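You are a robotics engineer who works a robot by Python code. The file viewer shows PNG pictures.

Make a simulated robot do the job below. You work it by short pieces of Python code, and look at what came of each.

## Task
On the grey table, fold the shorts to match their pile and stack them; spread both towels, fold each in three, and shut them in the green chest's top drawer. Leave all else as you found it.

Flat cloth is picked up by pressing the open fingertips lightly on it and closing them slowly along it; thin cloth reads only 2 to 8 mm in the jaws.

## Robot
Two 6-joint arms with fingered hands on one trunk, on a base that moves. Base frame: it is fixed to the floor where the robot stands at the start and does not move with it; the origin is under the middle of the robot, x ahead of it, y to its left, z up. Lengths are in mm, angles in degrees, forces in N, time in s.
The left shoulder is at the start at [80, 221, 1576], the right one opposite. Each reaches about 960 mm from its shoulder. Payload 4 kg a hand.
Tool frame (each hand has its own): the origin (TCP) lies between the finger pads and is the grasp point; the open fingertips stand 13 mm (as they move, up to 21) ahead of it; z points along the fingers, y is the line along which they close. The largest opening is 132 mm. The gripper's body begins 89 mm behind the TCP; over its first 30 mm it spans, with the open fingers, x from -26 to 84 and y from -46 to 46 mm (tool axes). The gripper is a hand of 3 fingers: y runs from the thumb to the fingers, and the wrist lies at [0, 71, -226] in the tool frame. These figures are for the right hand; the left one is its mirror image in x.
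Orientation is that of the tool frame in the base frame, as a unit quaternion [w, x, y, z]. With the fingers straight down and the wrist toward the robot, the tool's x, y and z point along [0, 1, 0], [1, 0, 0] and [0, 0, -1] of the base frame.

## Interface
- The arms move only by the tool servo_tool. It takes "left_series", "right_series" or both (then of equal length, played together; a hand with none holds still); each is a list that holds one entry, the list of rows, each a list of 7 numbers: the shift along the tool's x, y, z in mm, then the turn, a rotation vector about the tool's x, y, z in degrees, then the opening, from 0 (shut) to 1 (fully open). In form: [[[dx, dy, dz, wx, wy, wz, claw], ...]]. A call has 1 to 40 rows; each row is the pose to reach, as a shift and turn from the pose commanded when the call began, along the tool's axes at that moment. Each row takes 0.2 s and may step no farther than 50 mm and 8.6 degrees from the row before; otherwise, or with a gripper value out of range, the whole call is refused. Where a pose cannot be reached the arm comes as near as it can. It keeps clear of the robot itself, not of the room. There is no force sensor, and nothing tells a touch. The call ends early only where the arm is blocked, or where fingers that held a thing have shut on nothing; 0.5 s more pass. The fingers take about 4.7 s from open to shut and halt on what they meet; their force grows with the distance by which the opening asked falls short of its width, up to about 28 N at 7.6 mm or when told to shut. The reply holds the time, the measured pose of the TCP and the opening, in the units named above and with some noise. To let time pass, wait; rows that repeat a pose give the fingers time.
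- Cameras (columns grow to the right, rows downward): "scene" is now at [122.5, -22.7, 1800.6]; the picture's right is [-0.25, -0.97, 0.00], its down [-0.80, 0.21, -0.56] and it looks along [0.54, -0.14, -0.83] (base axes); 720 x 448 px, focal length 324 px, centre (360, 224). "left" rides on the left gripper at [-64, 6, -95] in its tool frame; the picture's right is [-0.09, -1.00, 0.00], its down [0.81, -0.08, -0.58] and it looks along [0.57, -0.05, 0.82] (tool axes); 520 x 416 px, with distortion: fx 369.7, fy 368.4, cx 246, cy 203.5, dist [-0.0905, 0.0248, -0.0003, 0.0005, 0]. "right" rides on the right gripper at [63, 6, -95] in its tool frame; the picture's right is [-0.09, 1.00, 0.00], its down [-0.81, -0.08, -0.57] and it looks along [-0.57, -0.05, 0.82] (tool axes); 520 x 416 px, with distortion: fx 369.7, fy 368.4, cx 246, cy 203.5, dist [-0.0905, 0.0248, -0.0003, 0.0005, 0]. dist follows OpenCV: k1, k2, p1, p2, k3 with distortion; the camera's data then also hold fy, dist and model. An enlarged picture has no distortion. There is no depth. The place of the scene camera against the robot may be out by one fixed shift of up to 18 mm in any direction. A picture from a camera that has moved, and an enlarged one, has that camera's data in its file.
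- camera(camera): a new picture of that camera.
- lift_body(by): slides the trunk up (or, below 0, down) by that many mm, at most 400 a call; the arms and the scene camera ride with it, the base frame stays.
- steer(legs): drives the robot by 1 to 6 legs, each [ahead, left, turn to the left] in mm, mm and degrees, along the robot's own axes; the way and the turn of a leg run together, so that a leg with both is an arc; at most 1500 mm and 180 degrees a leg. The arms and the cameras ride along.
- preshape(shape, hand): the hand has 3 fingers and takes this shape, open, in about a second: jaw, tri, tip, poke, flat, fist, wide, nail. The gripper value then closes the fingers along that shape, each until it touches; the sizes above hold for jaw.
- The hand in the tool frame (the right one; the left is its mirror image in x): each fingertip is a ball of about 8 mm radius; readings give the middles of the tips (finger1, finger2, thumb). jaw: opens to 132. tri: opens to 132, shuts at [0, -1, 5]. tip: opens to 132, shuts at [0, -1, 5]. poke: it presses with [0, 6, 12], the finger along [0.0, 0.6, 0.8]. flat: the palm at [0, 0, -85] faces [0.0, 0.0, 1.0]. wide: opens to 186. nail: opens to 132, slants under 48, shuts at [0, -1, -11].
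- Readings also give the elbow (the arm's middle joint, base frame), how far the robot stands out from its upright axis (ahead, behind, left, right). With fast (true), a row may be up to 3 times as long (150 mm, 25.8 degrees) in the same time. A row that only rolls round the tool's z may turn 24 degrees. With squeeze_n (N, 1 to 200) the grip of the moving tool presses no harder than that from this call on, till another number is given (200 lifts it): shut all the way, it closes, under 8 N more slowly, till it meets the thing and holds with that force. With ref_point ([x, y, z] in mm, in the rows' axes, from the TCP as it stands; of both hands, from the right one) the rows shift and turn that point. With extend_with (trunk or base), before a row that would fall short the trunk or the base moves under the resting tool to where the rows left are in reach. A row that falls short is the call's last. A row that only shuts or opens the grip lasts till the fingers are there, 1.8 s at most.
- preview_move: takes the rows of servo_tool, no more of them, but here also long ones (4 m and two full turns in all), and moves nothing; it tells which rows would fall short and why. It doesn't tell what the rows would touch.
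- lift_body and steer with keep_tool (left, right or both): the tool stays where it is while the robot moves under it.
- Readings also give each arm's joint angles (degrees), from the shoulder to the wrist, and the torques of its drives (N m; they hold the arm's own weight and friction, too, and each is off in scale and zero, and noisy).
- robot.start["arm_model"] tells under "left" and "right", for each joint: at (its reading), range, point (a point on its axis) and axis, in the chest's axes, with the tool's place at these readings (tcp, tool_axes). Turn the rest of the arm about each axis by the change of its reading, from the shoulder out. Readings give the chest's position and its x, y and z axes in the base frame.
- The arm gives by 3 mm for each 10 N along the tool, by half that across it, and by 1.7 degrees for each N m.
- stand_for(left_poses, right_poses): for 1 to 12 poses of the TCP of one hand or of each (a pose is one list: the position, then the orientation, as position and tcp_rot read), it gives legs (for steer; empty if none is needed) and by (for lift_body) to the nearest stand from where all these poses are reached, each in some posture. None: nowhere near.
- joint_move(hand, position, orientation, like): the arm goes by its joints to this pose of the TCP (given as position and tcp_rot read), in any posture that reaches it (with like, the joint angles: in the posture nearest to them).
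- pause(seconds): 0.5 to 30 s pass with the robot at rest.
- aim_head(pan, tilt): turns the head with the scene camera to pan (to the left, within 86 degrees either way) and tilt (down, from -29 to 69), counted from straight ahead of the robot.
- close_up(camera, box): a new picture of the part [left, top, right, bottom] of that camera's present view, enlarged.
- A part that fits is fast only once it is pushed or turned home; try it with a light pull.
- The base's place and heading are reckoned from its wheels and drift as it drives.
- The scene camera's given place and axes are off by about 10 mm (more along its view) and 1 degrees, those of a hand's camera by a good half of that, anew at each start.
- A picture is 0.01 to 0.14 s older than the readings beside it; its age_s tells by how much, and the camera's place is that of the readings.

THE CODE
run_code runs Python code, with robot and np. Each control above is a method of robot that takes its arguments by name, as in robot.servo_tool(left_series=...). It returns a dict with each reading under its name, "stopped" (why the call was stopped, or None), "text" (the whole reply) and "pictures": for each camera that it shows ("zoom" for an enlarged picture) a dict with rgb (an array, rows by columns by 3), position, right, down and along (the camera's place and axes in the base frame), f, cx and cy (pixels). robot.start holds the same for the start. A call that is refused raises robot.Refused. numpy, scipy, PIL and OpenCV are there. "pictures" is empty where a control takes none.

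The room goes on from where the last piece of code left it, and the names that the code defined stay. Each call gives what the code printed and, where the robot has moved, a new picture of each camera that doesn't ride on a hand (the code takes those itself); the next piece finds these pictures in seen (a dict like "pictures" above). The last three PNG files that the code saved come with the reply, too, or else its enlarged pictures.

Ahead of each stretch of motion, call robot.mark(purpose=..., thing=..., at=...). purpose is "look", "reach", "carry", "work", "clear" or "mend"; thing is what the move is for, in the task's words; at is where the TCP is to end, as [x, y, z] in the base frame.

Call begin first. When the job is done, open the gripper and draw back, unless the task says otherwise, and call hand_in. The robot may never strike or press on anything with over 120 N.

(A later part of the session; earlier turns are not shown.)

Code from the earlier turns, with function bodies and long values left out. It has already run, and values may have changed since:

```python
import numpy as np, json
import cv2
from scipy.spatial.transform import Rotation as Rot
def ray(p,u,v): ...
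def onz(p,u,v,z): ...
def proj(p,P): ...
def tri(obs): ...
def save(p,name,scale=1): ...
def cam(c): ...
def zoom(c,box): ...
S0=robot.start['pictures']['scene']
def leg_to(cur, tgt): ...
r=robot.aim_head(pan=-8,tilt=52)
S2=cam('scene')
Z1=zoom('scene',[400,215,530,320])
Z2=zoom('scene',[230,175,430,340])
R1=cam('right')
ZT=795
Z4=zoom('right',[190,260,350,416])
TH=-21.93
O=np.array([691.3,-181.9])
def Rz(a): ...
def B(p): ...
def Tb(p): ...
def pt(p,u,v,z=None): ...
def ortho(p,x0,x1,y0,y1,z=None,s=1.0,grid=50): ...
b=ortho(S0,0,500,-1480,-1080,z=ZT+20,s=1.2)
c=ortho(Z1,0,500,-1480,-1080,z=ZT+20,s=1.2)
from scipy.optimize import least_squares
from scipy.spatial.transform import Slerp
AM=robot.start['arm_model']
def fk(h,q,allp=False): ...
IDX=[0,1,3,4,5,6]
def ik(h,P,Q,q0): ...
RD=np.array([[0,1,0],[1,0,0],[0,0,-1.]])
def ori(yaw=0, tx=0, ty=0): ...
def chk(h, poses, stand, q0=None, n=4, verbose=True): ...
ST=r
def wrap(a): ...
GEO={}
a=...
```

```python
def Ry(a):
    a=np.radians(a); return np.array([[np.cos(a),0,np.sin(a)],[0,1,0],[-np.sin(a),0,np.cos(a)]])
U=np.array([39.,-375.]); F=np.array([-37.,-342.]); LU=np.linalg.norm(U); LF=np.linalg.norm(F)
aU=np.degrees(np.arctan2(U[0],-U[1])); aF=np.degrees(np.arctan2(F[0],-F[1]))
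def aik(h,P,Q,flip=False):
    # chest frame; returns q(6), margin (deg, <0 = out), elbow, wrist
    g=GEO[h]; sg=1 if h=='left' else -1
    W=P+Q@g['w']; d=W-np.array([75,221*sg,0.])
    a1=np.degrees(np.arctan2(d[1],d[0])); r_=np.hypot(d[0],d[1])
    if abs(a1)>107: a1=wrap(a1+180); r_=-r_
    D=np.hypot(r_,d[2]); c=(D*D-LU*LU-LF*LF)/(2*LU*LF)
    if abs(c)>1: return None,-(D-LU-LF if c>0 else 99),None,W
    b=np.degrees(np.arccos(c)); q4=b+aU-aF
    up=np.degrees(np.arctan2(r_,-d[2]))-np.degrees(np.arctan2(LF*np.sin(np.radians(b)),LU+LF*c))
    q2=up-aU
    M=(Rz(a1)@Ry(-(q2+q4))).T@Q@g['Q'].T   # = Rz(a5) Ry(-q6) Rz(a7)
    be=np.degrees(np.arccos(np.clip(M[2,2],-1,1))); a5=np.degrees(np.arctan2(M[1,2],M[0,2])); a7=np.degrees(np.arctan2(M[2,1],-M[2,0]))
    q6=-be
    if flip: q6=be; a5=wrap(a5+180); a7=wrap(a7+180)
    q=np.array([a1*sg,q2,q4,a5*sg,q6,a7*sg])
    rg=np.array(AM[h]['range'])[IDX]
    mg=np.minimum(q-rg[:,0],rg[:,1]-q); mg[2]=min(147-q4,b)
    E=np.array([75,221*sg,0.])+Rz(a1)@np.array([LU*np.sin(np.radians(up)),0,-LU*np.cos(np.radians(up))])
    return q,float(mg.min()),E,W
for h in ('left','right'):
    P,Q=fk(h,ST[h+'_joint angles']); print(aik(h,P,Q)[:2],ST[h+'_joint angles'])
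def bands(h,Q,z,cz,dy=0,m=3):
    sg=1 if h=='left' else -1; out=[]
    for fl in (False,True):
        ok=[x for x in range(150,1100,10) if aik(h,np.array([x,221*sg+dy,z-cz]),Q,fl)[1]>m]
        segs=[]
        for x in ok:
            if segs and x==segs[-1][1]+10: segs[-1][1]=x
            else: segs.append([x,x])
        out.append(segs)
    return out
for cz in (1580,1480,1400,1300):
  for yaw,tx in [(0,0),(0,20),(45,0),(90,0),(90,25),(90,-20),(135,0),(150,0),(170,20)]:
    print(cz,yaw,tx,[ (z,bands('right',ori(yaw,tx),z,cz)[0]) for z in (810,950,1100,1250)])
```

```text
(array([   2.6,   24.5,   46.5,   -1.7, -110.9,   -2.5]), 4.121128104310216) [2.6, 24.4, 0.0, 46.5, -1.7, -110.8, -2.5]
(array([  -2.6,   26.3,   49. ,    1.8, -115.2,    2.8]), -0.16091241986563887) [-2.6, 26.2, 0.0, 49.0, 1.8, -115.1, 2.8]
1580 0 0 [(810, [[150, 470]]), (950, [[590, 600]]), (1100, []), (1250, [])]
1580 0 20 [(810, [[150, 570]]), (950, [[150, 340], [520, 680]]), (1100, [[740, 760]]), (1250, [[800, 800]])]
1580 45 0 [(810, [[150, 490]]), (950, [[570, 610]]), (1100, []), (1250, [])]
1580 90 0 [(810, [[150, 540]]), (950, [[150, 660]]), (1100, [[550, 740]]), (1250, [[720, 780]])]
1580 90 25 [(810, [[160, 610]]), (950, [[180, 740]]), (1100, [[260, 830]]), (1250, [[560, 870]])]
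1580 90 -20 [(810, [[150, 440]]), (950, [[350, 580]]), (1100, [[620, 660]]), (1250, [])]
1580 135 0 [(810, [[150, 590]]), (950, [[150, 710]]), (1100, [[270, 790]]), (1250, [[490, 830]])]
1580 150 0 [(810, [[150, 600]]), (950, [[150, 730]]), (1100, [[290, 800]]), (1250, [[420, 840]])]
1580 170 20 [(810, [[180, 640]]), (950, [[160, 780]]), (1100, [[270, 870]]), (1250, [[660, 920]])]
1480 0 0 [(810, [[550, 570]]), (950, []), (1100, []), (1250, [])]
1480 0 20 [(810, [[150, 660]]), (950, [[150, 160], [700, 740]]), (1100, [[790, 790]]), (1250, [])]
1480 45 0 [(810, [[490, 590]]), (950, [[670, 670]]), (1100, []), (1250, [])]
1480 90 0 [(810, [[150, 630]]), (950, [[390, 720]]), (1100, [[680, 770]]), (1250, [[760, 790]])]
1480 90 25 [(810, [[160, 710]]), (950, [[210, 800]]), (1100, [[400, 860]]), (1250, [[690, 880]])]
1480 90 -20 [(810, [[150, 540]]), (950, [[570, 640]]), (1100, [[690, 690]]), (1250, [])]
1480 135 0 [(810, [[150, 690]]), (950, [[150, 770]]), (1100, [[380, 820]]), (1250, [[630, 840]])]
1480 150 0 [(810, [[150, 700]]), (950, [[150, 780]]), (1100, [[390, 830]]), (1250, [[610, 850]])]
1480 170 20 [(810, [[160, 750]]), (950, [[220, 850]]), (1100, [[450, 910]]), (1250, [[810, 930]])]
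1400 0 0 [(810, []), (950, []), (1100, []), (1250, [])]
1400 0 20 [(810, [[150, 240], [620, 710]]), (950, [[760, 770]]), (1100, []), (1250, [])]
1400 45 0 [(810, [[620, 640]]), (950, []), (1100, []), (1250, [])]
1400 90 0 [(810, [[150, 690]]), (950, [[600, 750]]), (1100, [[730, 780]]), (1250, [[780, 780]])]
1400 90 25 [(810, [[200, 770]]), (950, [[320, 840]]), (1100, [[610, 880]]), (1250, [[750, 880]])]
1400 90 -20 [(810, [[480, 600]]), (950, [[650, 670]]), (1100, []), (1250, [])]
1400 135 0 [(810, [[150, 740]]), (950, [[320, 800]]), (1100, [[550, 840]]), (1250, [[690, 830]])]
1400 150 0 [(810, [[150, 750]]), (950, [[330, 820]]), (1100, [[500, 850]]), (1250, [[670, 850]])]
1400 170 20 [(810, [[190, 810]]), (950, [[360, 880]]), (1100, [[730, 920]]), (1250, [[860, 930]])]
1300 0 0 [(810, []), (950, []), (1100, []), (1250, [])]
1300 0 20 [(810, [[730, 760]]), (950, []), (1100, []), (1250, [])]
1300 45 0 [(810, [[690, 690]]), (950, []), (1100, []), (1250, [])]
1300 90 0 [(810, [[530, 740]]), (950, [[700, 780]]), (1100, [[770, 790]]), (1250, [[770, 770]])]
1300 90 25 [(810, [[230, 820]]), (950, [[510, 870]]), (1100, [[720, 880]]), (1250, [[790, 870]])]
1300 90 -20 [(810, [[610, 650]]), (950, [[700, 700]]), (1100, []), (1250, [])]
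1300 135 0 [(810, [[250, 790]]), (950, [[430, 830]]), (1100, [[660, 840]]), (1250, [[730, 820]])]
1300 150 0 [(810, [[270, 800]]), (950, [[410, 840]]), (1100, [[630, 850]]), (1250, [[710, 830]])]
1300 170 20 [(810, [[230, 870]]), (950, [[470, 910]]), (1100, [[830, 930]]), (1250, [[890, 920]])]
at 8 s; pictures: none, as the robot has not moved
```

```python
from scipy.interpolate import PchipInterpolator
CMD={}; GR={'left':1.0,'right':1.0}; LOG=[]
def q2R(q): return Rot.from_quat([q[1],q[2],q[3],q[0]]).as_matrix()
def R2q(R):
    q=Rot.from_matrix(R).as_quat(); return [float(q[3]),float(q[0]),float(q[1]),float(q[2])]
def meas(h,st=None):
    st=st or ST; return Tb(st[h+'_position']),Rz(-TH)@q2R(st[h+'_tcp_rot'])
def upd(r,reset=True):
    global ST; ST=r; LOG.append({k:v for k,v in r.items() if k not in('pictures','text')})
    if reset: CMD.clear()
    return r
def cur(h): return CMD.get(h) or meas(h)
def stand():
    c=Tb(ST['chest position']); return (c[0],c[1],wrap(ST['robot x, y, heading'][2]-TH),c[2])
def show():
    for h in ('left','right'):
        P,Q=meas(h); d=(P-CMD[h][0]) if h in CMD else None
        print(h,P,'z-ax',Q[:,2].round(2).tolist(),'y-ax',Q[:,1].round(2).tolist(),'w',ST[h+'_grip_width'],'dev',d,'q',ST[h+'_joint angles'],'tq',ST[h+'_joint torques'])
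    print('stand',np.array(stand()),'t',ST['t'],'stopped',ST['stopped'])
def dense(start,wps,smooth=True):
    # wps: (P,Q,g) ; None = keep
    Ps=[np.array(start[0],float)];Qs=[start[1]];Gs=[start[2]]
    for w in wps:
        w=list(w)+[None]*(3-len(w))
        Ps.append(Ps[-1] if w[0] is None else np.array(w[0],float)); Qs.append(Qs[-1] if w[1] is None else w[1]); Gs.append(Gs[-1] if w[2] is None else w[2])
    return np.array(Ps),Rot.from_matrix(np.array(Qs)),np.array(Gs,float)
def plan(paths,v=40,w=7.5,smooth=True,starts=None,gv=0.045,ease=True):
    D={h:dense((starts[h] if starts else (*cur(h),GR[h])),p) for h,p in paths.items()}
    n=len(next(iter(paths.values()))); assert all(len(p)==n for p in paths.values())
    vs=np.broadcast_to(v,(n,)).astype(float); dt=np.full(n,0.3)
    for h,(P,R,G) in D.items():
        dt=np.maximum(dt,np.linalg.norm(np.diff(P,axis=0),axis=1)/vs)
        dt=np.maximum(dt,np.degrees((R[:-1].inv()*R[1:]).magnitude())/w)
        dt=np.maximum(dt,np.abs(np.diff(G))/gv)
    tk=np.r_[0,np.cumsum(dt)]; Tt=tk[-1]; extra=0
    while True:
        e=min(1.5,Tt/2) if ease else 0
        m=int(np.ceil(Tt+e+extra)); u=np.arange(1,m+1)/m*(Tt+e)
        if e>0: s=np.where(u<e,u*u/(2*e),np.where(u>Tt,Tt-(Tt+e-u)**2/(2*e),u-e/2))
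        else: s=u
        s=np.clip(s,0,Tt); out={}; ok=True
        for h,(P,R,G) in D.items():
            Pi=PchipInterpolator(tk,P)(s) if (smooth and n>1) else np.stack([np.interp(s,tk,P[:,k]) for k in range(3)],1)
            Ri=Slerp(tk,R)(s); Gi=np.interp(s,tk,G); out[h]=(Pi,Ri.as_matrix(),Gi)
            RR=Rot.from_matrix(np.concatenate([R[:1].as_matrix(),Ri.as_matrix()]))
            if np.linalg.norm(np.diff(np.vstack([P[0],Pi]),axis=0),axis=1).max()>49 or np.degrees((RR[:-1].inv()*RR[1:]).magnitude()).max()>8.4: ok=False
        if ok: return out
        extra+=1
def margins(pl,sd=None,verbose=True):
    sd=sd or stand(); Rs=Rz(sd[2]); c=np.array([sd[0],sd[1],sd[3]]); res={}
    for h,(P,Q,G) in pl.items():
        rr=[aik(h,Rs.T@(p-c),Rs.T@q) for p,q in zip(P,Q)]
        m=np.array([x[1] for x in rr]); i=int(m.argmin()); res[h]=m
        q7=[x[0][5] for x in rr if x[0] is not None]; jump=np.abs(np.diff(q7)).max() if len(q7)>1 else 0
        if verbose: print(h,len(m),'rows; min margin %.1f at row %d'%(m[i],i),P[i],None if rr[i][0] is None else rr[i][0].round(0),'end q',None if rr[-1][0] is None else rr[-1][0].round(0),'JUMP' if jump>60 else '')
    return res
def rows_of(h,P,Q,G,ref):
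    P0,Q0=ref
    return [[*map(float,Q0.T@(p-P0)),*map(float,np.degrees(Rot.from_matrix(Q0.T@q).as_rotvec())),float(np.clip(g,0,1))] for p,q,g in zip(P,Q,G)]
def play(pl,**kw):
    m=len(next(iter(pl.values()))[0]); k=int(np.ceil(m/40)); edges=np.linspace(0,m,k+1).round().astype(int)
    # keep every call's turn under 170 deg
    for a,b in zip(edges[:-1],edges[1:]):
        args={h+'_series':[rows_of(h,P[a:b],Q[a:b],G[a:b],cur(h))] for h,(P,Q,G) in pl.items()}
        r=robot.servo_tool(**args,**kw); upd(r,False)
        for h,(P,Q,G) in pl.items(): CMD[h]=(P[b-1],Q[b-1]); GR[h]=float(G[b-1])
        bad=r['stopped'] or any(np.linalg.norm(meas(h)[0]-CMD[h][0])>15 for h in pl)
        if bad:
            print('!!',r['stopped'],r['text'][:400]); 
            for h in pl: CMD.pop(h,None)
            return False
    return True
def go(left=None,right=None,v=40,w=7.5,smooth=True,force=False,gv=0.045,ease=True,**kw):
    paths={h:p for h,p in (('left',left),('right',right)) if p}
    pl=plan(paths,v,w,smooth,gv=gv,ease=ease); mg=margins(pl,verbose=False)
    if min(m[1:].min() if len(m)>1 else m.min() for m in mg.values())<-1.5 and not force:
        margins(pl); raise RuntimeError('out of reach')
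    return play(pl,**kw)
def mark(purpose,thing,P): robot.mark(purpose=purpose,thing=thing,at=[float(x) for x in B(P)])
def tool(yaw,roll=0,pitch=0):
    # yaw about vertical; roll: fingers lean toward tool +x ; pitch: fingers lean toward tool +y
    return Rz(yaw)@RD@Rot.from_rotvec(np.radians([-pitch,roll,0])).as_matrix()
print(tool(135,-15)[:,2],tool(-135,15)[:,2])
for sd in [(-185,-790,0,1300),(-185,-790,0,1340),(-185,-790,0,1270),(-185,-830,0,1300)]:
    print(sd)
    st={'right':((645,-1000,815),tool(135,-15),0),'left':((530,-560,815),tool(-135,0),0)}
    pl=plan({'right':[((560,-1000,920),tool(135,-10)),((350,-1000,970),tool(135,0)),((150,-1000,880),tool(135,0)),((55,-1000,825),tool(135,0))],
             'left':[((480,-560,880),),((350,-560,920),),((230,-560,865),),((165,-560,825),)]},starts=st)
    m=margins(pl,sd); print(m['right'].round(0))
```

```text
[ 0.2  0.2 -1. ] [ 0.2 -0.2 -1. ]
(-185, -790, 0, 1300)
right 19 rows; min margin 0.3 at row 16 [   96. -1000.   850.] [ -21.  -30.  147.  -36.  -96. -124.] end q [ -28.  -39.  146.  -38.  -93. -114.] 
left 19 rows; min margin 10.6 at row 18 [ 165. -560.  825.] [ -10.  -21.  136.  -32.  -90. -132.] end q [ -10.  -21.  136.  -32.  -90. -132.] 
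[23. 39. 43. 36. 30. 24. 18. 13.  9.  5.  4.  4.  6.  6.  3.  1.  0.  0.  1.]
(-185, -790, 0, 1340)
right 19 rows; min margin -0.6 at row 0 [  638.6 -1000.    827.4] None end q [ -28.  -40.  140.  -38.  -87. -109.] 
left 19 rows; min margin 16.2 at row 18 [ 165. -560.  825.] [ -10.  -23.  131.  -32.  -84. -128.] end q [ -10.  -23.  131.  -32.  -84. -128.] 
[-1. 32. 47. 41. 35. 29. 23. 18. 14. 11. 10. 10. 12. 10.  8.  7.  6.  7.  7.]
(-185, -790, 0, 1270)
right 19 rows; min margin -4.1 at row 17 [   65.8 -1000.    831.7] [ -26.  -35.  151.  -38.  -98. -121.] end q [ -28.  -38.  151.  -38.  -97. -118.] 
left 19 rows; min margin 6.8 at row 18 [ 165. -560.  825.] [ -10.  -18.  140.  -32.  -95. -135.] end q [ -10.  -18.  140.  -32.  -95. -135.] 
[30. 43. 40. 33. 27. 20. 15.  9.  5.  1. -0. -1.  1.  3.  0. -2. -4. -4. -4.]
(-185, -830, 0, 1300)
right 19 rows; min margin 1.9 at row 11 [  269.7 -1000.    948.5] [ -17.    9.  131.  -38. -113. -142.] end q [ -41.  -35.  144.  -41. -103. -106.] 
left 19 rows; min margin 10.2 at row 18 [ 165. -560.  825.] [  -0.  -21.  137.  -27.  -85. -140.] end q [  -0.  -21.  137.  -27.  -85. -140.] 
[21. 38. 42. 35. 29. 23. 17. 12.  7.  4.  2.  2.  3.  5.  5.  3.  2.  2.  3.]
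at 8 s; pictures: none, as the robot has not moved
```

```python
show()
mark('reach','shorts',(160,-1040,960))
go(left=[((150,-600,930),tool(-70)),((130,-600,950),tool(-135),0.45)],
   right=[((160,-1040,940),tool(70)),((170,-1040,960),tool(135),0.45)],w=8)
show()
upd(robot.aim_head(pan=0,tilt=66),False)
S3=cam('scene'); L3=cam('left'); R3=cam('right'); save(np.hstack([L3['rgb'],R3['rgb']]),'h.png',1.3)
print(ST['left_fingertips'],ST['right_fingertips'],ST['stands out'])
```

```text
left [  70.9 -600.2  875.5] z-ax [-0.0, -0.0, -1.0] y-ax [1.0, -0.0, -0.0] w 131.9 dev None q [2.6, 24.4, 0.0, 46.5, -1.7, -110.8, -2.5] tq [-0.79, 11.83, 0.3, 5.63, 0.26, -0.6, -0.27]
right [   87.7 -1040.6   905.2] z-ax [-0.0, -0.0, -1.0] y-ax [1.0, -0.01, -0.0] w 131.9 dev None q [-2.6, 26.2, 0.0, 49.0, 1.8, -115.1, 2.8] tq [-0.33, 11.78, -0.66, 3.95, 0.0, -0.35, 0.16]
stand [-438.2 -839.7   -0.1 1576.1] t 8.0 stopped None
left [ 128.5 -600.3  951.6] z-ax [0.0, 0.0, -1.0] y-ax [-0.71, -0.71, -0.0] w 59.3 dev [-1.5 -0.3  1.6] q [-3.7, 8.8, 0.0, 82.0, -32.4, -65.6, -124.0] tq [-0.95, 8.87, 0.32, 7.62, 0.0, -0.01, -0.31]
right [  169.6 -1039.9   961.7] z-ax [-0.0, -0.0, -1.0] y-ax [-0.71, 0.71, -0.0] w 59.3 dev [-0.4  0.1  1.7] q [-8.9, 16.8, 0.0, 72.9, -34.3, -67.3, -119.4] tq [0.36, 10.16, -0.15, 5.25, -0.26, 0.16, 0.05]
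stand [-438.8 -839.6   -0.1 1576.1] t 13.9 stopped None
[[-11.9, 38.0, 5.1], [11.8, 39.2, 4.9], [-0.9, -37.4, 4.1]] [[12.5, 37.1, 5.5], [-12.0, 36.5, 5.0], [-0.3, -38.6, 3.9]] [670.0, 290.0, 310.0, 300.0]
at 15 s; pictures: scene, h.png
```

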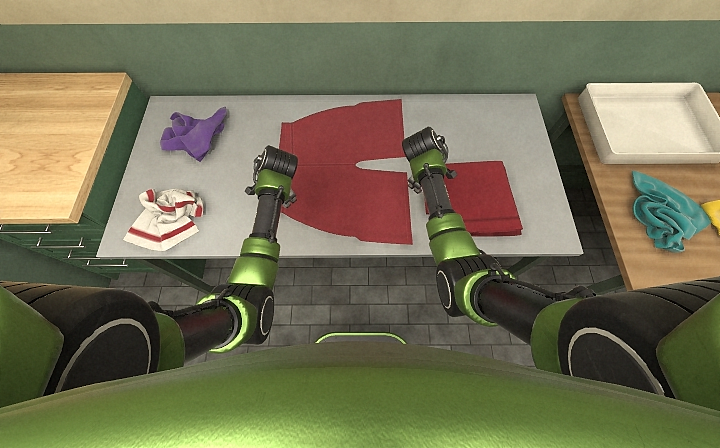

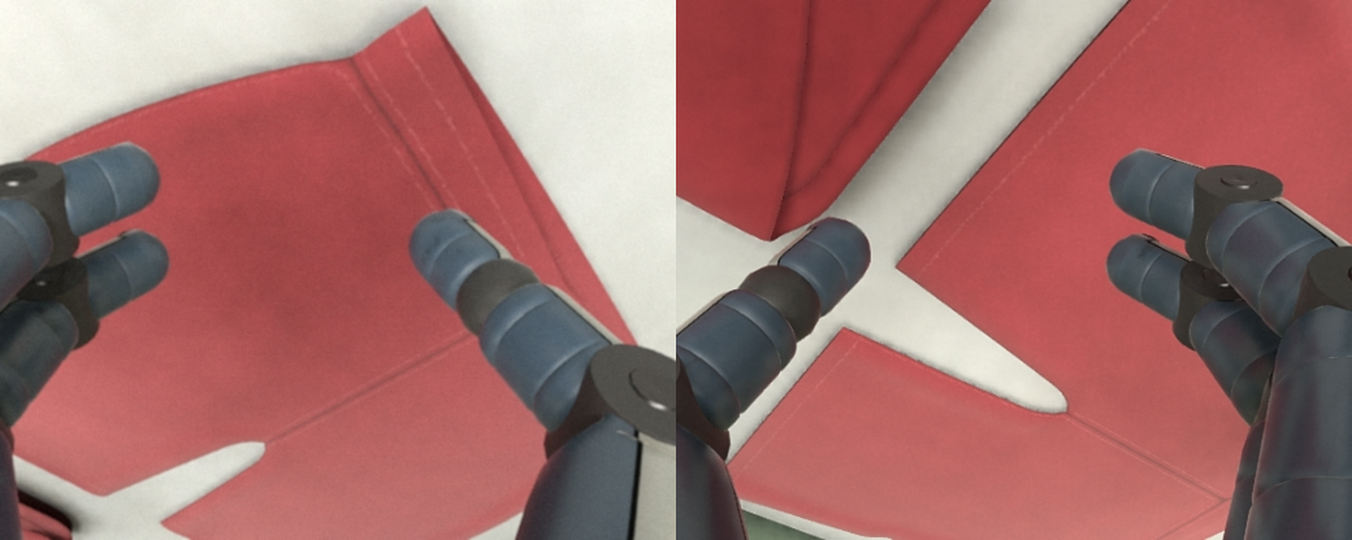

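```python
k=1.3
F_={'crotch':((265,445),(1067,410)),'hemN':((105,495),(897,268)),'hemF':((162,523),(843,328)),'wb':((470,330),(1226,500))}
for n,(a,b) in F_.items():
    X,e=tri([(L3,a[0]/k,a[1]/k),(R3,(b[0]-676)/k,b[1]/k)]); print(n,Tb(X),e)
Z6=zoom('scene',[270,90,530,255])
for z in (795,805,815):
    print(z,'L waistN',pt(L3,428/k,7/k,z),'R1 hem outer',pt(R1,100,60,z),'R3 hemN',pt(R3,(897-676)/k,268/k,z))
save(ortho(Z6,0,720,-1420,-480,s=1.2),'o3.png')
# chest front and base front
o,d=ray(S3,360,343); print(Tb(o),Rz(-TH)@d, Tb(onz(S3,360,333,300)),Tb(onz(S0,370,400,300)))
```

```text
crotch [ 330.1 -828.7  800.6] [1.8, 1.8]
hemN [  294.8 -1016.1   801.3] [3.8, 3.8]
hemF [  366.8 -1016.8   800.2] [2.6, 2.6]
wb [ 316.6 -621.6  813. ] [5.6, 5.6]
795 L waistN [ 131.9 -536.7  795. ] R1 hem outer [    9.4 -1017.8   795. ] R3 hemN [  303.9 -1013.6   795. ]
805 L waistN [ 129.7 -537.6  805. ] R1 hem outer [   13.5 -1015.8   805. ] R3 hemN [  296.8 -1016.2   805. ]
815 L waistN [ 127.6 -538.5  815. ] R1 hem outer [   17.7 -1013.8   815. ] R3 hemN [  289.8 -1018.8   815. ]
[-335.1 -840.4 1786. ] [ 0.1 -0.  -1. ] [-195.4 -841.2  300. ] [-433.7  -87.8  300. ]
at 15 s; pictures: o3.png
```

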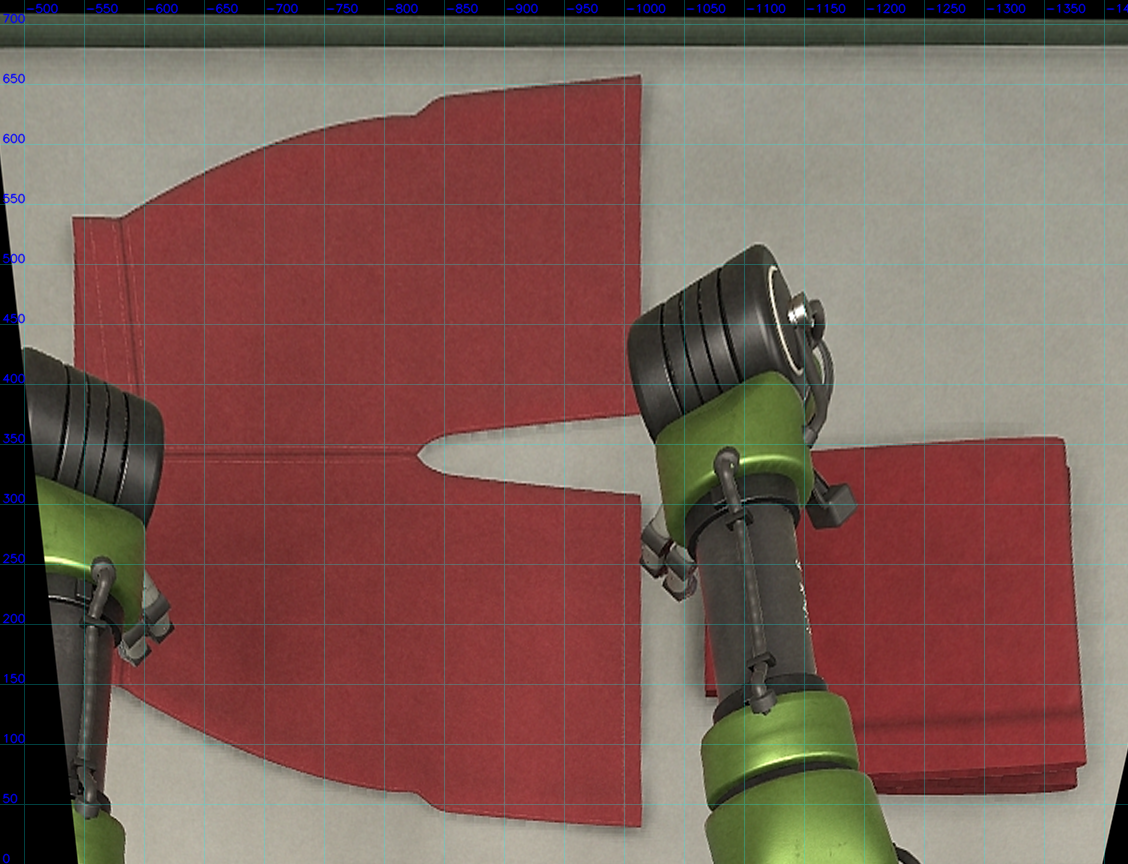

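```python
print('edge R1',pt(R1,40/1.5,0,798),pt(R1,165/1.5,350/1.5,798),pt(R1,278/1.5,620/1.5,798))
save(Z6,'z6.png',2); save(L3,'l3.png',2); save(R3,'r3.png',2)
```

```text
edge R1 [ -17.8 -983.7  798. ] [  -20.8 -1135.4   798. ] [  -22.  -1414.3   798. ]
at 15 s; pictures: z6.png, l3.png, r3.png
```

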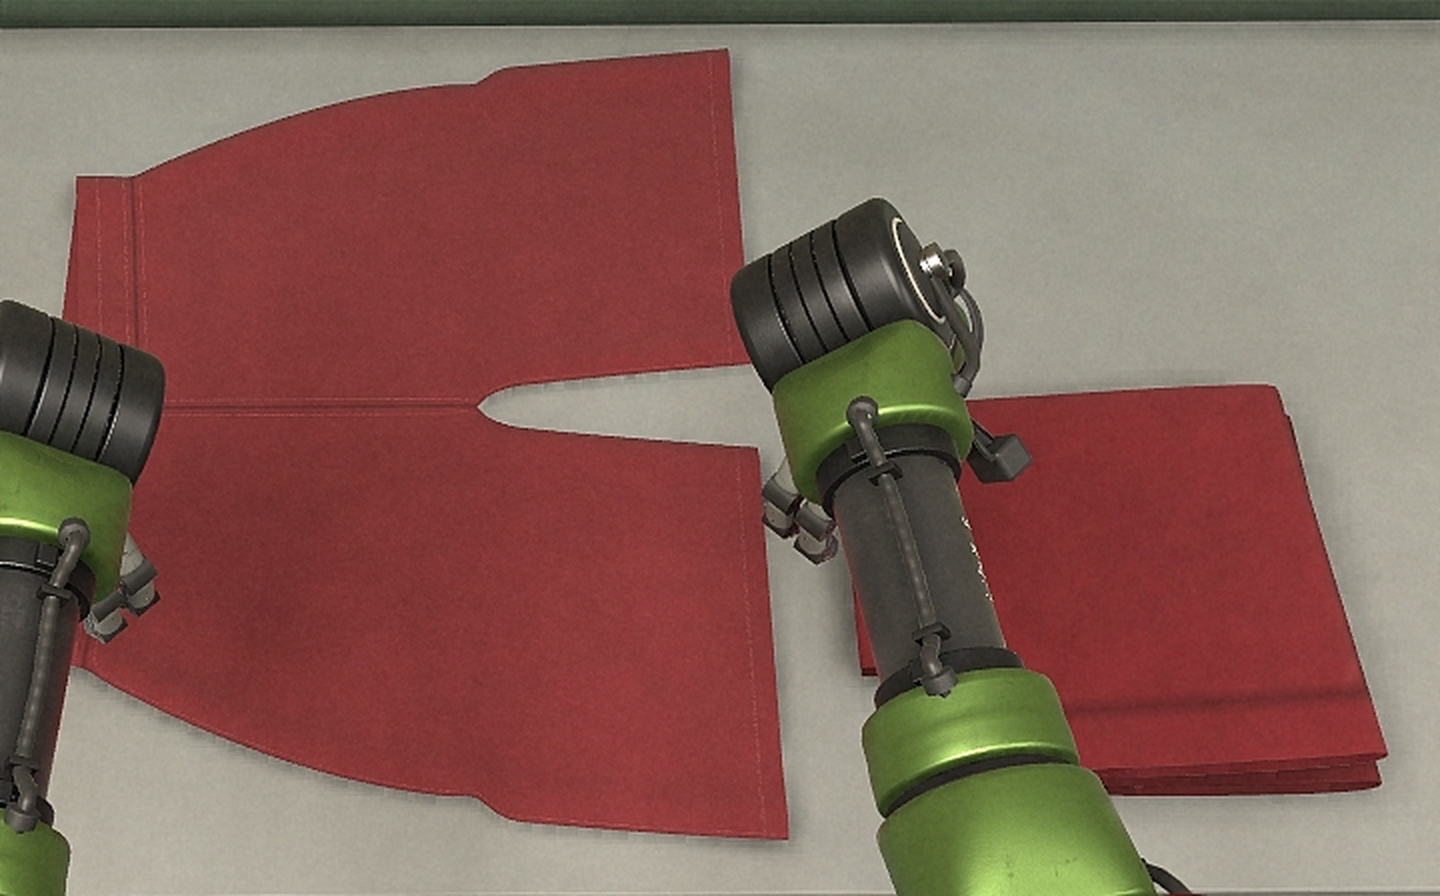

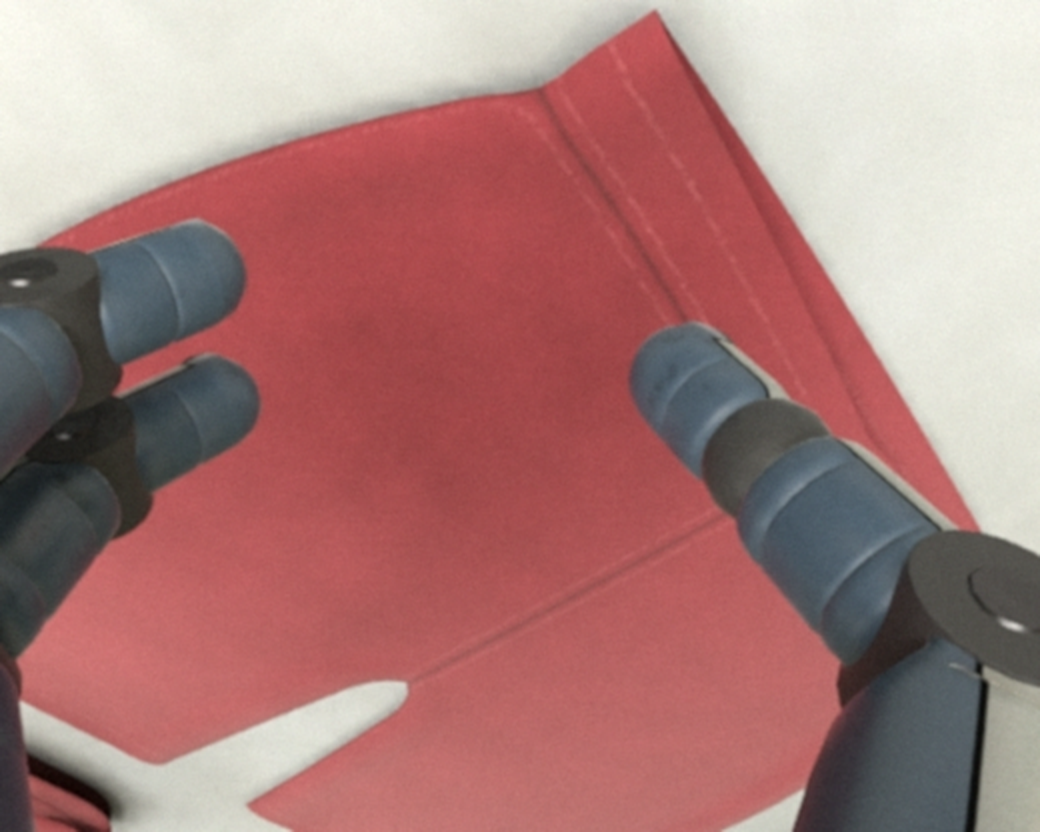

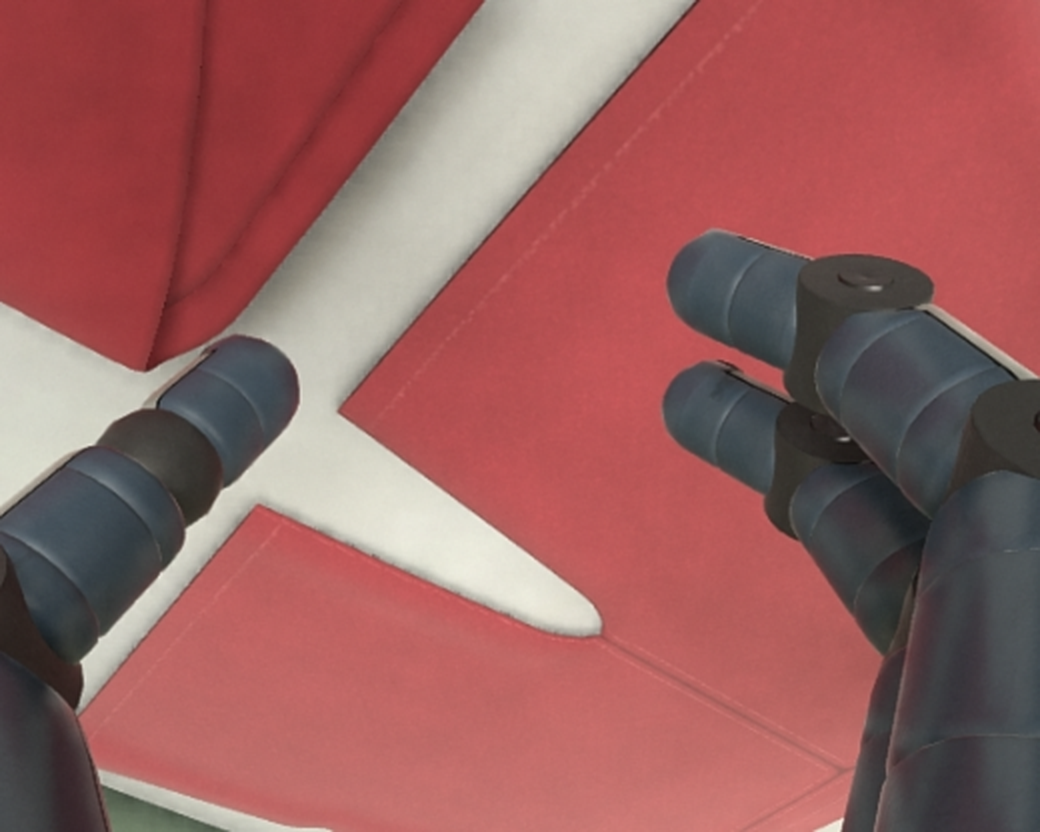

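```python
CAL={'scene':np.zeros(9),'left':np.zeros(9),'right':np.zeros(9)}
def corr(p,c,x=None,head=None):
    x=CAL[c] if x is None else x
    raw=p.get('raw',p); q=dict(p); q['raw']=raw
    base=raw.get('mount') 
    A=np.array([raw['right'],raw['down'],raw['along']]).T
    M=A if base is None else base
    Rw=Rot.from_rotvec(M@np.radians(x[:3])).as_matrix(); A2=Rw@A
    hd=raw.get('heading',-22.0)
    q['right'],q['down'],q['along']=A2.T
    q['position']=np.array(raw['position'])+M@x[3:6]+Rz(hd)@x[6:9]
    return q
print(np.array(Z6['along'])-np.array(S3['along']),Z6['cx'],Z6['cy'],Z6['f'])
OBS=[] # (cam,pic,u,v,name or fixed base point,sigma px)
def ob(c,p,k,d,sg):
    for n,(u,v) in d.items(): OBS.append((c,p,u/k,v/k,n,sg))
ob('scene',Z6,2,dict(crotch=(477,406),hemN=(757,448),hemNo=(788,839),hemFo=(728,48),waistF=(77,177)),1.0)
ob('scene',Z2,1,dict(crotch=(352,210),hemN=(492,215),hemF=(482,175),hemNo=(535,414),hemFo=(452,31),waistF=(145,123),wb=(184,231)),1.2)
ob('left',L3,2,dict(crotch=(408,686),hemF=(247,805),waistN=(657,10)),1.2)
ob('right',R3,2,dict(crotch=(601,635),hemN=(339,411),hemF=(258,504),wb=(843,770)),1.2)
ob('right',R1,1.5,dict(hemNo=(150,90)),1.2)
def tipobs(h,p,k,px,st):
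    P=np.array(st[h+'_position']);Q=q2R(st[h+'_tcp_rot'])
    for t,(u,v) in zip(st[h+'_fingertips'],px): OBS.append((h,p,u/k,v/k,P+Q@np.array(t),3.0))
tipobs('left',L3,2,[(195,272),(215,400),(678,372)],ST); tipobs('right',R3,2,[(717,281),(708,408),(250,385)],ST)
def ba():
    names=sorted({o[4] for o in OBS if isinstance(o[4],str)})
    x0=np.zeros(27+1+3*len(names)); x0[27]=800
    for i,n in enumerate(names):
        o=[o for o in OBS if isinstance(o[4],str) and o[4]==n][0]; x0[28+3*i:31+3*i]=onz(o[1].get('raw',o[1]),o[2],o[3],800)
    sg={'scene':[.7,.7,.7,6,6,10,8,8,8],'left':[.4,.4,.4,3,3,5,.01,.01,.01],'right':[.4,.4,.4,3,3,5,.01,.01,.01]}
    def f(x):
        C={c:x[9*i:9*i+9] for i,c in enumerate(CAL)}; res=[]
        for c,p,u,v,n,s in OBS:
            X=x[28+3*names.index(n):][:3] if isinstance(n,str) else n
            res+=list((proj(corr(p,c,C[c]),X)[0]-[u,v])/s)
        for c in C: res+=list(C[c]/sg[c])
        for i,n in enumerate(names):
            if not n.startswith('_'): res.append((x[30+3*i]-x[27])/1.5)
        return np.array(res)
    s=least_squares(f,x0); x=s.x; cov=np.linalg.inv(s.jac.T@s.jac)
    for i,c in enumerate(CAL): CAL[c]=x[9*i:9*i+9]; print(c,CAL[c].round(2).tolist())
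    print('z',x[27],np.sqrt(cov[27,27]),'cost',s.cost, s.fun[:2*len(OBS)].round(1))
    out={n:Tb(x[28+3*i:31+3*i]) for i,n in enumerate(names)}; print(out); return out
PT=ba()
```

```text
[0. 0. 0.] 251.4 363.8 879.4
scene [-0.17, -0.16, 0.06, 1.49, 2.3, -23.58, -7.5, -1.35, 9.67]
left [-0.38, -0.3, 0.35, 7.51, 3.02, 0.72, 0.0, 0.0, 0.0]
right [0.06, 0.06, 0.11, 1.05, 2.09, -0.98, 0.0, 0.0, 0.0]
z 806.109437925121 2.42661459854948 cost 12.781819774962093 [-0.  -0.5  0.1 -0.   0.3  0.3  0.   0.1 -0.   0.  -0.1  0.4 -0.6  0.   0.1 -0.5  0.3  0.3 -0.1 -0.1  0.  -0.  -0.1  0.1 -0.4 -0.  -0.5  0.2  0.
  0.   0.   0.3 -0.1 -0.3  0.3  0.1 -0.2 -0.1  0.3 -0.3  1.1  0.  -0.3  0.1  0.5  0.1  0.3 -0.7 -0.6  0.4 -0.1  1.1]
{'crotch': array([ 332.8, -826.3,  805.5]), 'hemF': array([  366.1, -1015. ,   805.3]), 'hemFo': array([  652. , -1016.1,   806.1]), 'hemN': array([  296.4, -1015.5,   806.3]), 'hemNo': array([   15.1, -1016.6,   807. ]), 'waistF': array([ 532.1, -534.6,  806.1]), 'waistN': array([ 137.6, -535.4,  806.1]), 'wb': array([ 333. , -597.6,  806.4])}
at 15 s; pictures: none, as the robot has not moved
```

```python
def cam(c):
    p=robot.camera(camera=c)['pictures'][c]; p['heading']=ST['robot x, y, heading'][2]; return corr(p,c)
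def zoom(c,box):
    p=robot.close_up(camera=c,box=[int(b) for b in box])['pictures']['zoom']; p['heading']=ST['robot x, y, heading'][2]; return corr(p,c)
ZT=800
def drive(X,Y,hd=0,**kw):
    tg=B([X,Y,0]); c=Tb(ST['chest position'])
    lg=leg_to(ST['robot x, y, heading'],[tg[0],tg[1],TH+hd]); r=robot.steer(legs=[lg],**kw); upd(r); print('drive',np.round(lg),r['stopped'],np.array(stand()),Tb([*r['robot x, y, heading'][:2],0]))
def lift(cz,**kw):
    r=robot.lift_body(by=float(cz-ST['chest position'][2]),**kw); upd(r); print('lift',r['stopped'],np.array(stand()))
mark('reach','shorts',(410,-1000,960))
drive(-203,-800)
lift(1400,keep_tool='both')
show(); print(ST['stands out'])
S4=cam('scene'); L4=cam('left'); R4=cam('right'); save(np.hstack([L4['rgb'],R4['rgb']]),'h.png',1.3)
```

```text
drive [237.  38.   0.] None [-196.3 -803.1   -0.1 1576.2] [-201.6 -804.2    0. ]
lift None [-198.5 -803.8   -0.1 1400.1]
left [ 368.3 -561.6  952.3] z-ax [0.0, 0.0, -1.0] y-ax [-0.71, -0.71, -0.0] w 59.3 dev None q [-3.7, 13.0, 0.0, 106.5, -29.1, -90.4, -139.0] tq [-0.95, 10.07, 0.31, 6.67, -0.03, 0.21, -0.21]
right [  410.9 -1002.2   961.1] z-ax [-0.0, -0.0, -1.0] y-ax [-0.71, 0.7, 0.0] w 59.3 dev None q [-8.8, 20.4, 0.0, 97.4, -31.2, -91.1, -134.8] tq [0.25, 11.37, -0.31, 5.41, -0.33, 0.25, 0.17]
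stand [-198.5 -803.8   -0.1 1400.1] t 20.9 stopped None
[670.0, 290.0, 310.0, 300.0]
at 21 s; pictures: scene, h.png
```

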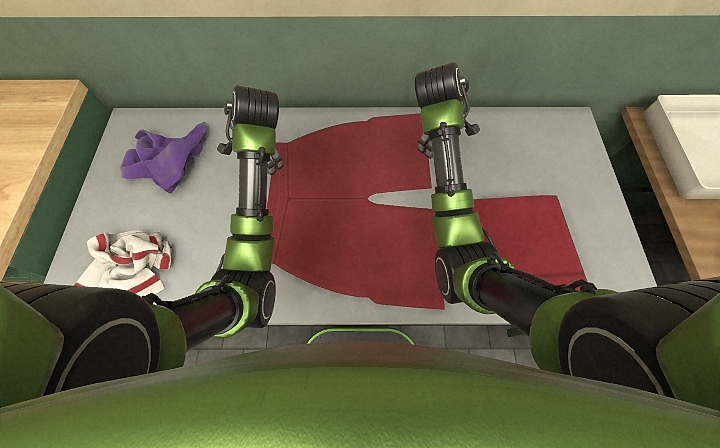

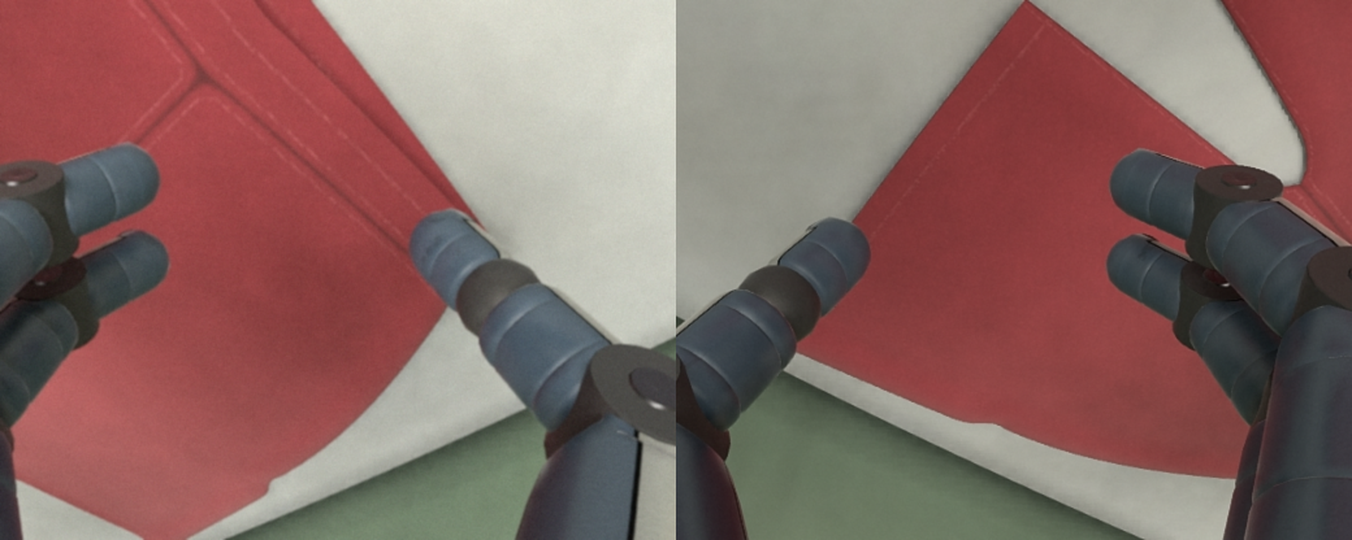

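```python
k=1.3
print('R hemF',pt(R4,(1026-676)/k,1/k,806),'crotch',pt(R4,(1300-676)/k,185/k,806),'L wb',pt(L4,200/k,78/k,806))
print('wb tri?', 'front edge',pt(S4,360,325,800),'back edge R',pt(R4,(900-676)/k,427/k,800),pt(S4,360,107,800))
Z7=zoom('scene',[250,100,470,320]); save(ortho(Z7,-30,720,-1150,-480,z=806,s=1.2),'o3.png')
TIP=np.array([[12,0,5.],[-12,0,5.],[0,0,4.]])
def tips(P,Q,w):
    t=TIP.copy(); t[:2,1]=w/2+7.8; t[2,1]=-w/2-8.8
    return np.array(P)+t@Q.T
for cz in (1290,1310,1330):
  for Q in (tool(135,-15,3),tool(135,-20,4),tool(140,-15,3)):
    P=np.array([626,-991,818.]); sd=(*stand()[:3],cz); Rs=Rz(sd[2]); c=np.array([sd[0],sd[1],sd[3]])
    a=aik('right',Rs.T@(P-c),Rs.T@Q); a2=aik('right',Rs.T@(P+[0,0,25]-c),Rs.T@Q); print(cz,a[1],a2[1],tips(P,Q,42).round(1).tolist())
```

```text
R hemF [  370.6 -1015.3   806. ] crotch [ 336.7 -828.   806. ] L wb [ 332.7 -599.9  806. ]
wb tri? front edge [ -18.7 -804.5  800. ] back edge R [ 684.5 -880.   800. ] [ 687.5 -805.4  800. ]
1290 17.178700442987278 24.56867471870487 [[598.0, -977.8, 811.6], [614.5, -961.6, 817.8], [647.8, -1011.0, 812.6]]
1290 24.935521896392 30.69470279422046 [[598.3, -977.4, 811.2], [614.5, -961.6, 819.4], [648.0, -1010.6, 812.2]]
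1290 17.196506402953883 24.581326527666306 [[597.0, -980.3, 811.6], [612.0, -962.7, 817.8], [649.4, -1009.0, 812.6]]
1310 5.378227259720788 18.94727510219519 [[598.0, -977.8, 811.6], [614.5, -961.6, 817.8], [647.8, -1011.0, 812.6]]
1310 18.601657460959835 26.230836968666594 [[598.3, -977.4, 811.2], [614.5, -961.6, 819.4], [648.0, -1010.6, 812.2]]
1310 5.434074787390444 18.96347329530517 [[597.0, -980.3, 811.6], [612.0, -962.7, 817.8], [649.4, -1009.0, 812.6]]
1330 -6.9620063677296 9.850948578184259 [[598.0, -977.8, 811.6], [614.5, -961.6, 817.8], [647.8, -1011.0, 812.6]]
1330 7.333609264028209 20.409209820211146 [[598.3, -977.4, 811.2], [614.5, -961.6, 819.4], [648.0, -1010.6, 812.2]]
1330 -6.945645444130037 9.881655872467453 [[597.0, -980.3, 811.6], [612.0, -962.7, 817.8], [649.4, -1009.0, 812.6]]
at 21 s; pictures: o3.png
```

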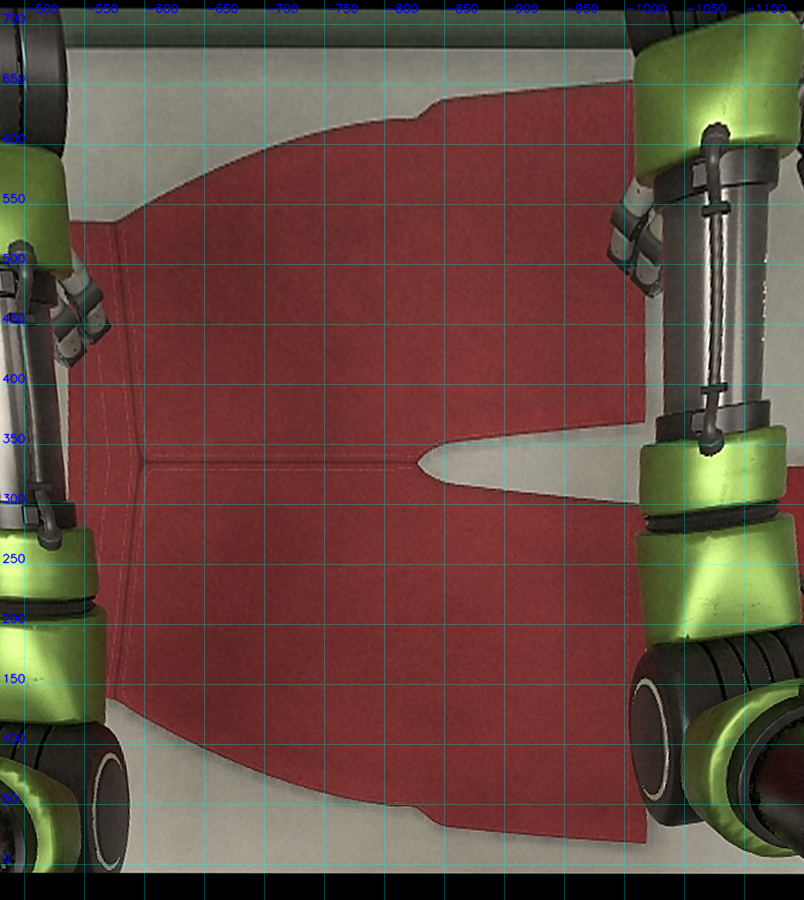

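```python
mark('reach','shorts',(626,-990,838))
lift(1300,keep_tool='both')
QR=tool(135,-15,3); QL=tool(-135,0,0)
go(left=[((480,-562,885),QL,0.36),((507,-564,838),QL,0.32)],right=[((570,-993,890),QR,0.36),((626,-990,838),QR,0.32)],v=[40,30])
show()
L5=cam('left'); R5=cam('right'); save(np.hstack([L5['rgb'],R5['rgb']]),'h.png',1.3)
```

```text
lift None [-198.3 -803.7   -0.1 1300.1]
left [ 507.4 -563.6  837.5] z-ax [0.0, 0.0, -1.0] y-ax [-0.71, -0.71, -0.0] w 43.3 dev [ 0.4  0.4 -0.5] q [-2.9, 33.1, 0.0, 73.0, -29.4, -78.3, -132.9] tq [-0.6, 14.31, 0.26, 7.74, -0.06, 0.18, -0.25]
right [ 626.4 -990.3  837.1] z-ax [0.14, 0.22, -0.97] y-ax [-0.71, 0.7, 0.06] w 44.1 dev [ 0.4 -0.3 -0.9] q [-3.1, 52.9, 0.0, 36.3, -22.2, -55.5, -119.5] tq [0.02, 16.41, -0.37, 5.32, -0.26, 0.43, 0.11]
stand [-197.4 -803.9   -0.1 1300.3] t 25.3 stopped None
at 25 s; pictures: scene, h.png
```

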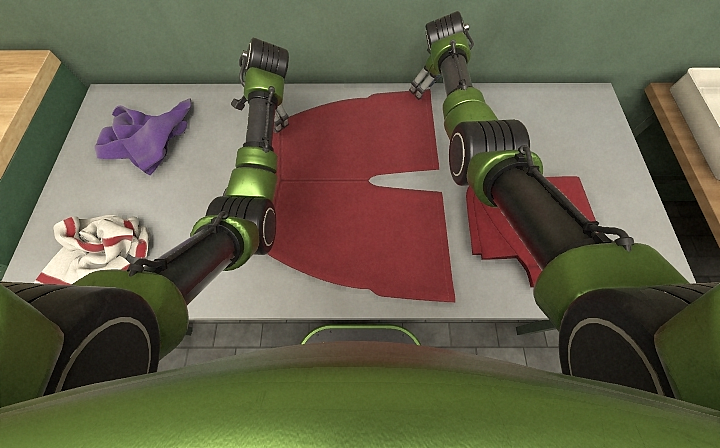

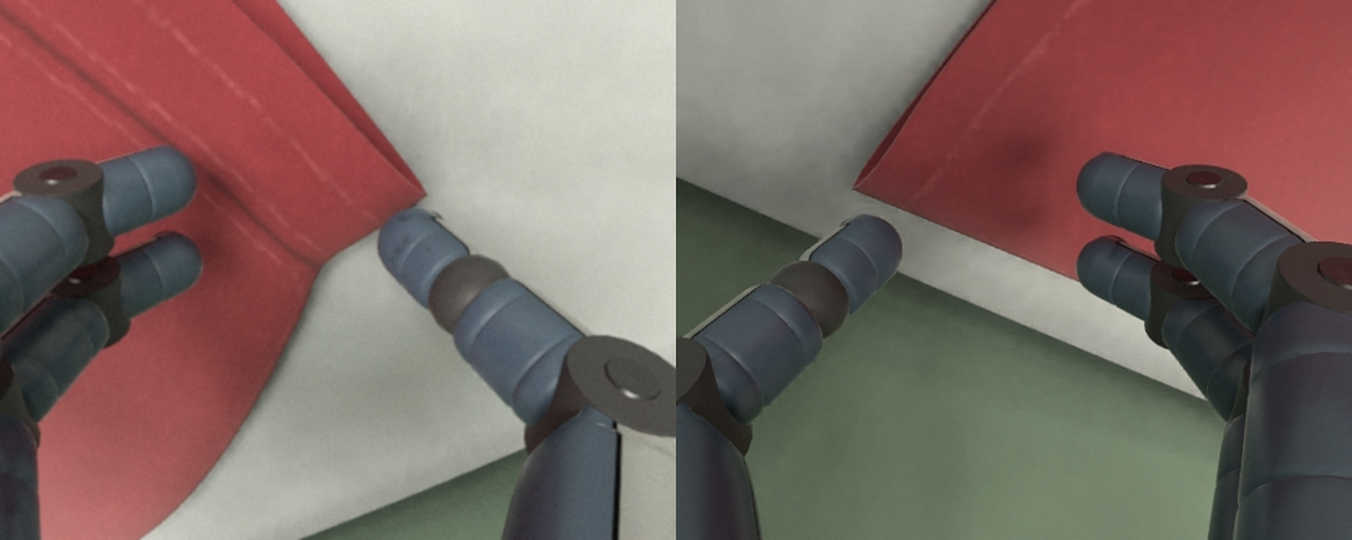

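```python
k=1.3
cL=pt(L5,427/k,195/k,803); cR=pt(R5,(853-676)/k,189/k,803); print(cL,cR)
def fz(h,st=None,base=None):
    # upward force from change of shoulder/elbow torque
    st=st or ST; q=st[h+'_joint angles']; P,Q,pts=fk(h,q,True)
    r2=np.hypot(*(P-pts[1])[:2]); az=(P-pts[1])[:2]/r2; r4=(P-pts[3])[:2]@az
    dt=np.array(st[h+'_joint torques'])-np.array(base[h+'_joint torques'])
    return -(dt[1]*r2+dt[3]*r4)/(r2*r2+r4*r4)*1000
pL=cL[:2]+np.array([-1,-1])*(29.8+7)/np.sqrt(2); 
pR=cR[:2]+np.array([-1,1])*(29.8+7)/np.sqrt(2)-[1,1]
print(pL,pR)
mark('reach','shorts',(*pR,815))
go(left=[((*pL,823),)],right=[((*pR,824),)],v=8)
b0=dict(ST); show()
for z in (819,816):
    go(left=[((*pL,z),)],right=[((*pR,z+1.5),)],v=4,ease=False)
    print(z,[(h,round(fz(h,base=b0),1),(meas(h)[0]-CMD[h][0]).round(1),ST[h+'_joint torques'],ST[h+'_fingertips']) for h in('left','right')])
    if max(fz(h,base=b0) for h in ('left','right'))>5: break
L5=cam('left'); R5=cam('right'); save(np.hstack([L5['rgb'],R5['rgb']]),'h.png',1.3)
```

```text
[ 536.  -536.5  803. ] [  656.6 -1014.9   803. ]
[ 510.  -562.5] [ 629.6 -989.9]
left [ 509.8 -562.4  822.4] z-ax [0.0, 0.0, -1.0] y-ax [-0.71, -0.71, -0.0] w 43.3 dev [-0.2  0.1 -0.6] q [-2.8, 33.2, 0.0, 70.4, -29.7, -76.0, -131.8] tq [-0.76, 14.61, 0.25, 7.64, -0.05, 0.1, -0.27]
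right [ 630.  -990.6  823.4] z-ax [0.14, 0.22, -0.96] y-ax [-0.71, 0.7, 0.05] w 44.1 dev [ 0.5 -0.7 -0.6] q [-3.1, 55.3, 0.0, 29.3, -23.5, -51.2, -117.3] tq [0.5, 16.38, -0.2, 5.2, -0.09, 0.3, 0.1]
stand [-197.3 -803.8   -0.1 1300.3] t 27.0 stopped None
819 [('left', np.float64(0.6), array([ 0.4,  0.1, -0.8]), [-0.79, 14.09, 0.28, 7.61, -0.05, 0.12, -0.24], [[-11.7, 28.7, 4.5], [11.7, 28.8, 5.5], [0.5, -30.0, 3.3]]), ('right', np.float64(-1.1), array([ 0.4, -0.6, -0.5]), [0.09, 17.73, -0.51, 4.79, -0.17, 0.42, 0.22], [[11.8, 29.0, 5.2], [-11.5, 28.2, 5.2], [0.6, -30.8, 4.3]])]
816 [('left', np.float64(2.1), array([0.4, 0. , 0.8]), [-0.45, 13.75, 0.28, 6.11, 0.09, 0.16, -0.19], [[-11.7, 28.7, 4.5], [11.7, 28.8, 5.5], [0.5, -30.0, 3.3]]), ('right', np.float64(-0.1), array([ 0.1, -0.4,  0.4]), [0.05, 16.59, -0.18, 5.07, -0.2, 0.36, 0.2], [[11.8, 29.0, 5.2], [-11.5, 28.2, 5.2], [0.6, -30.8, 4.3]])]
at 28 s; pictures: scene, h.png
```

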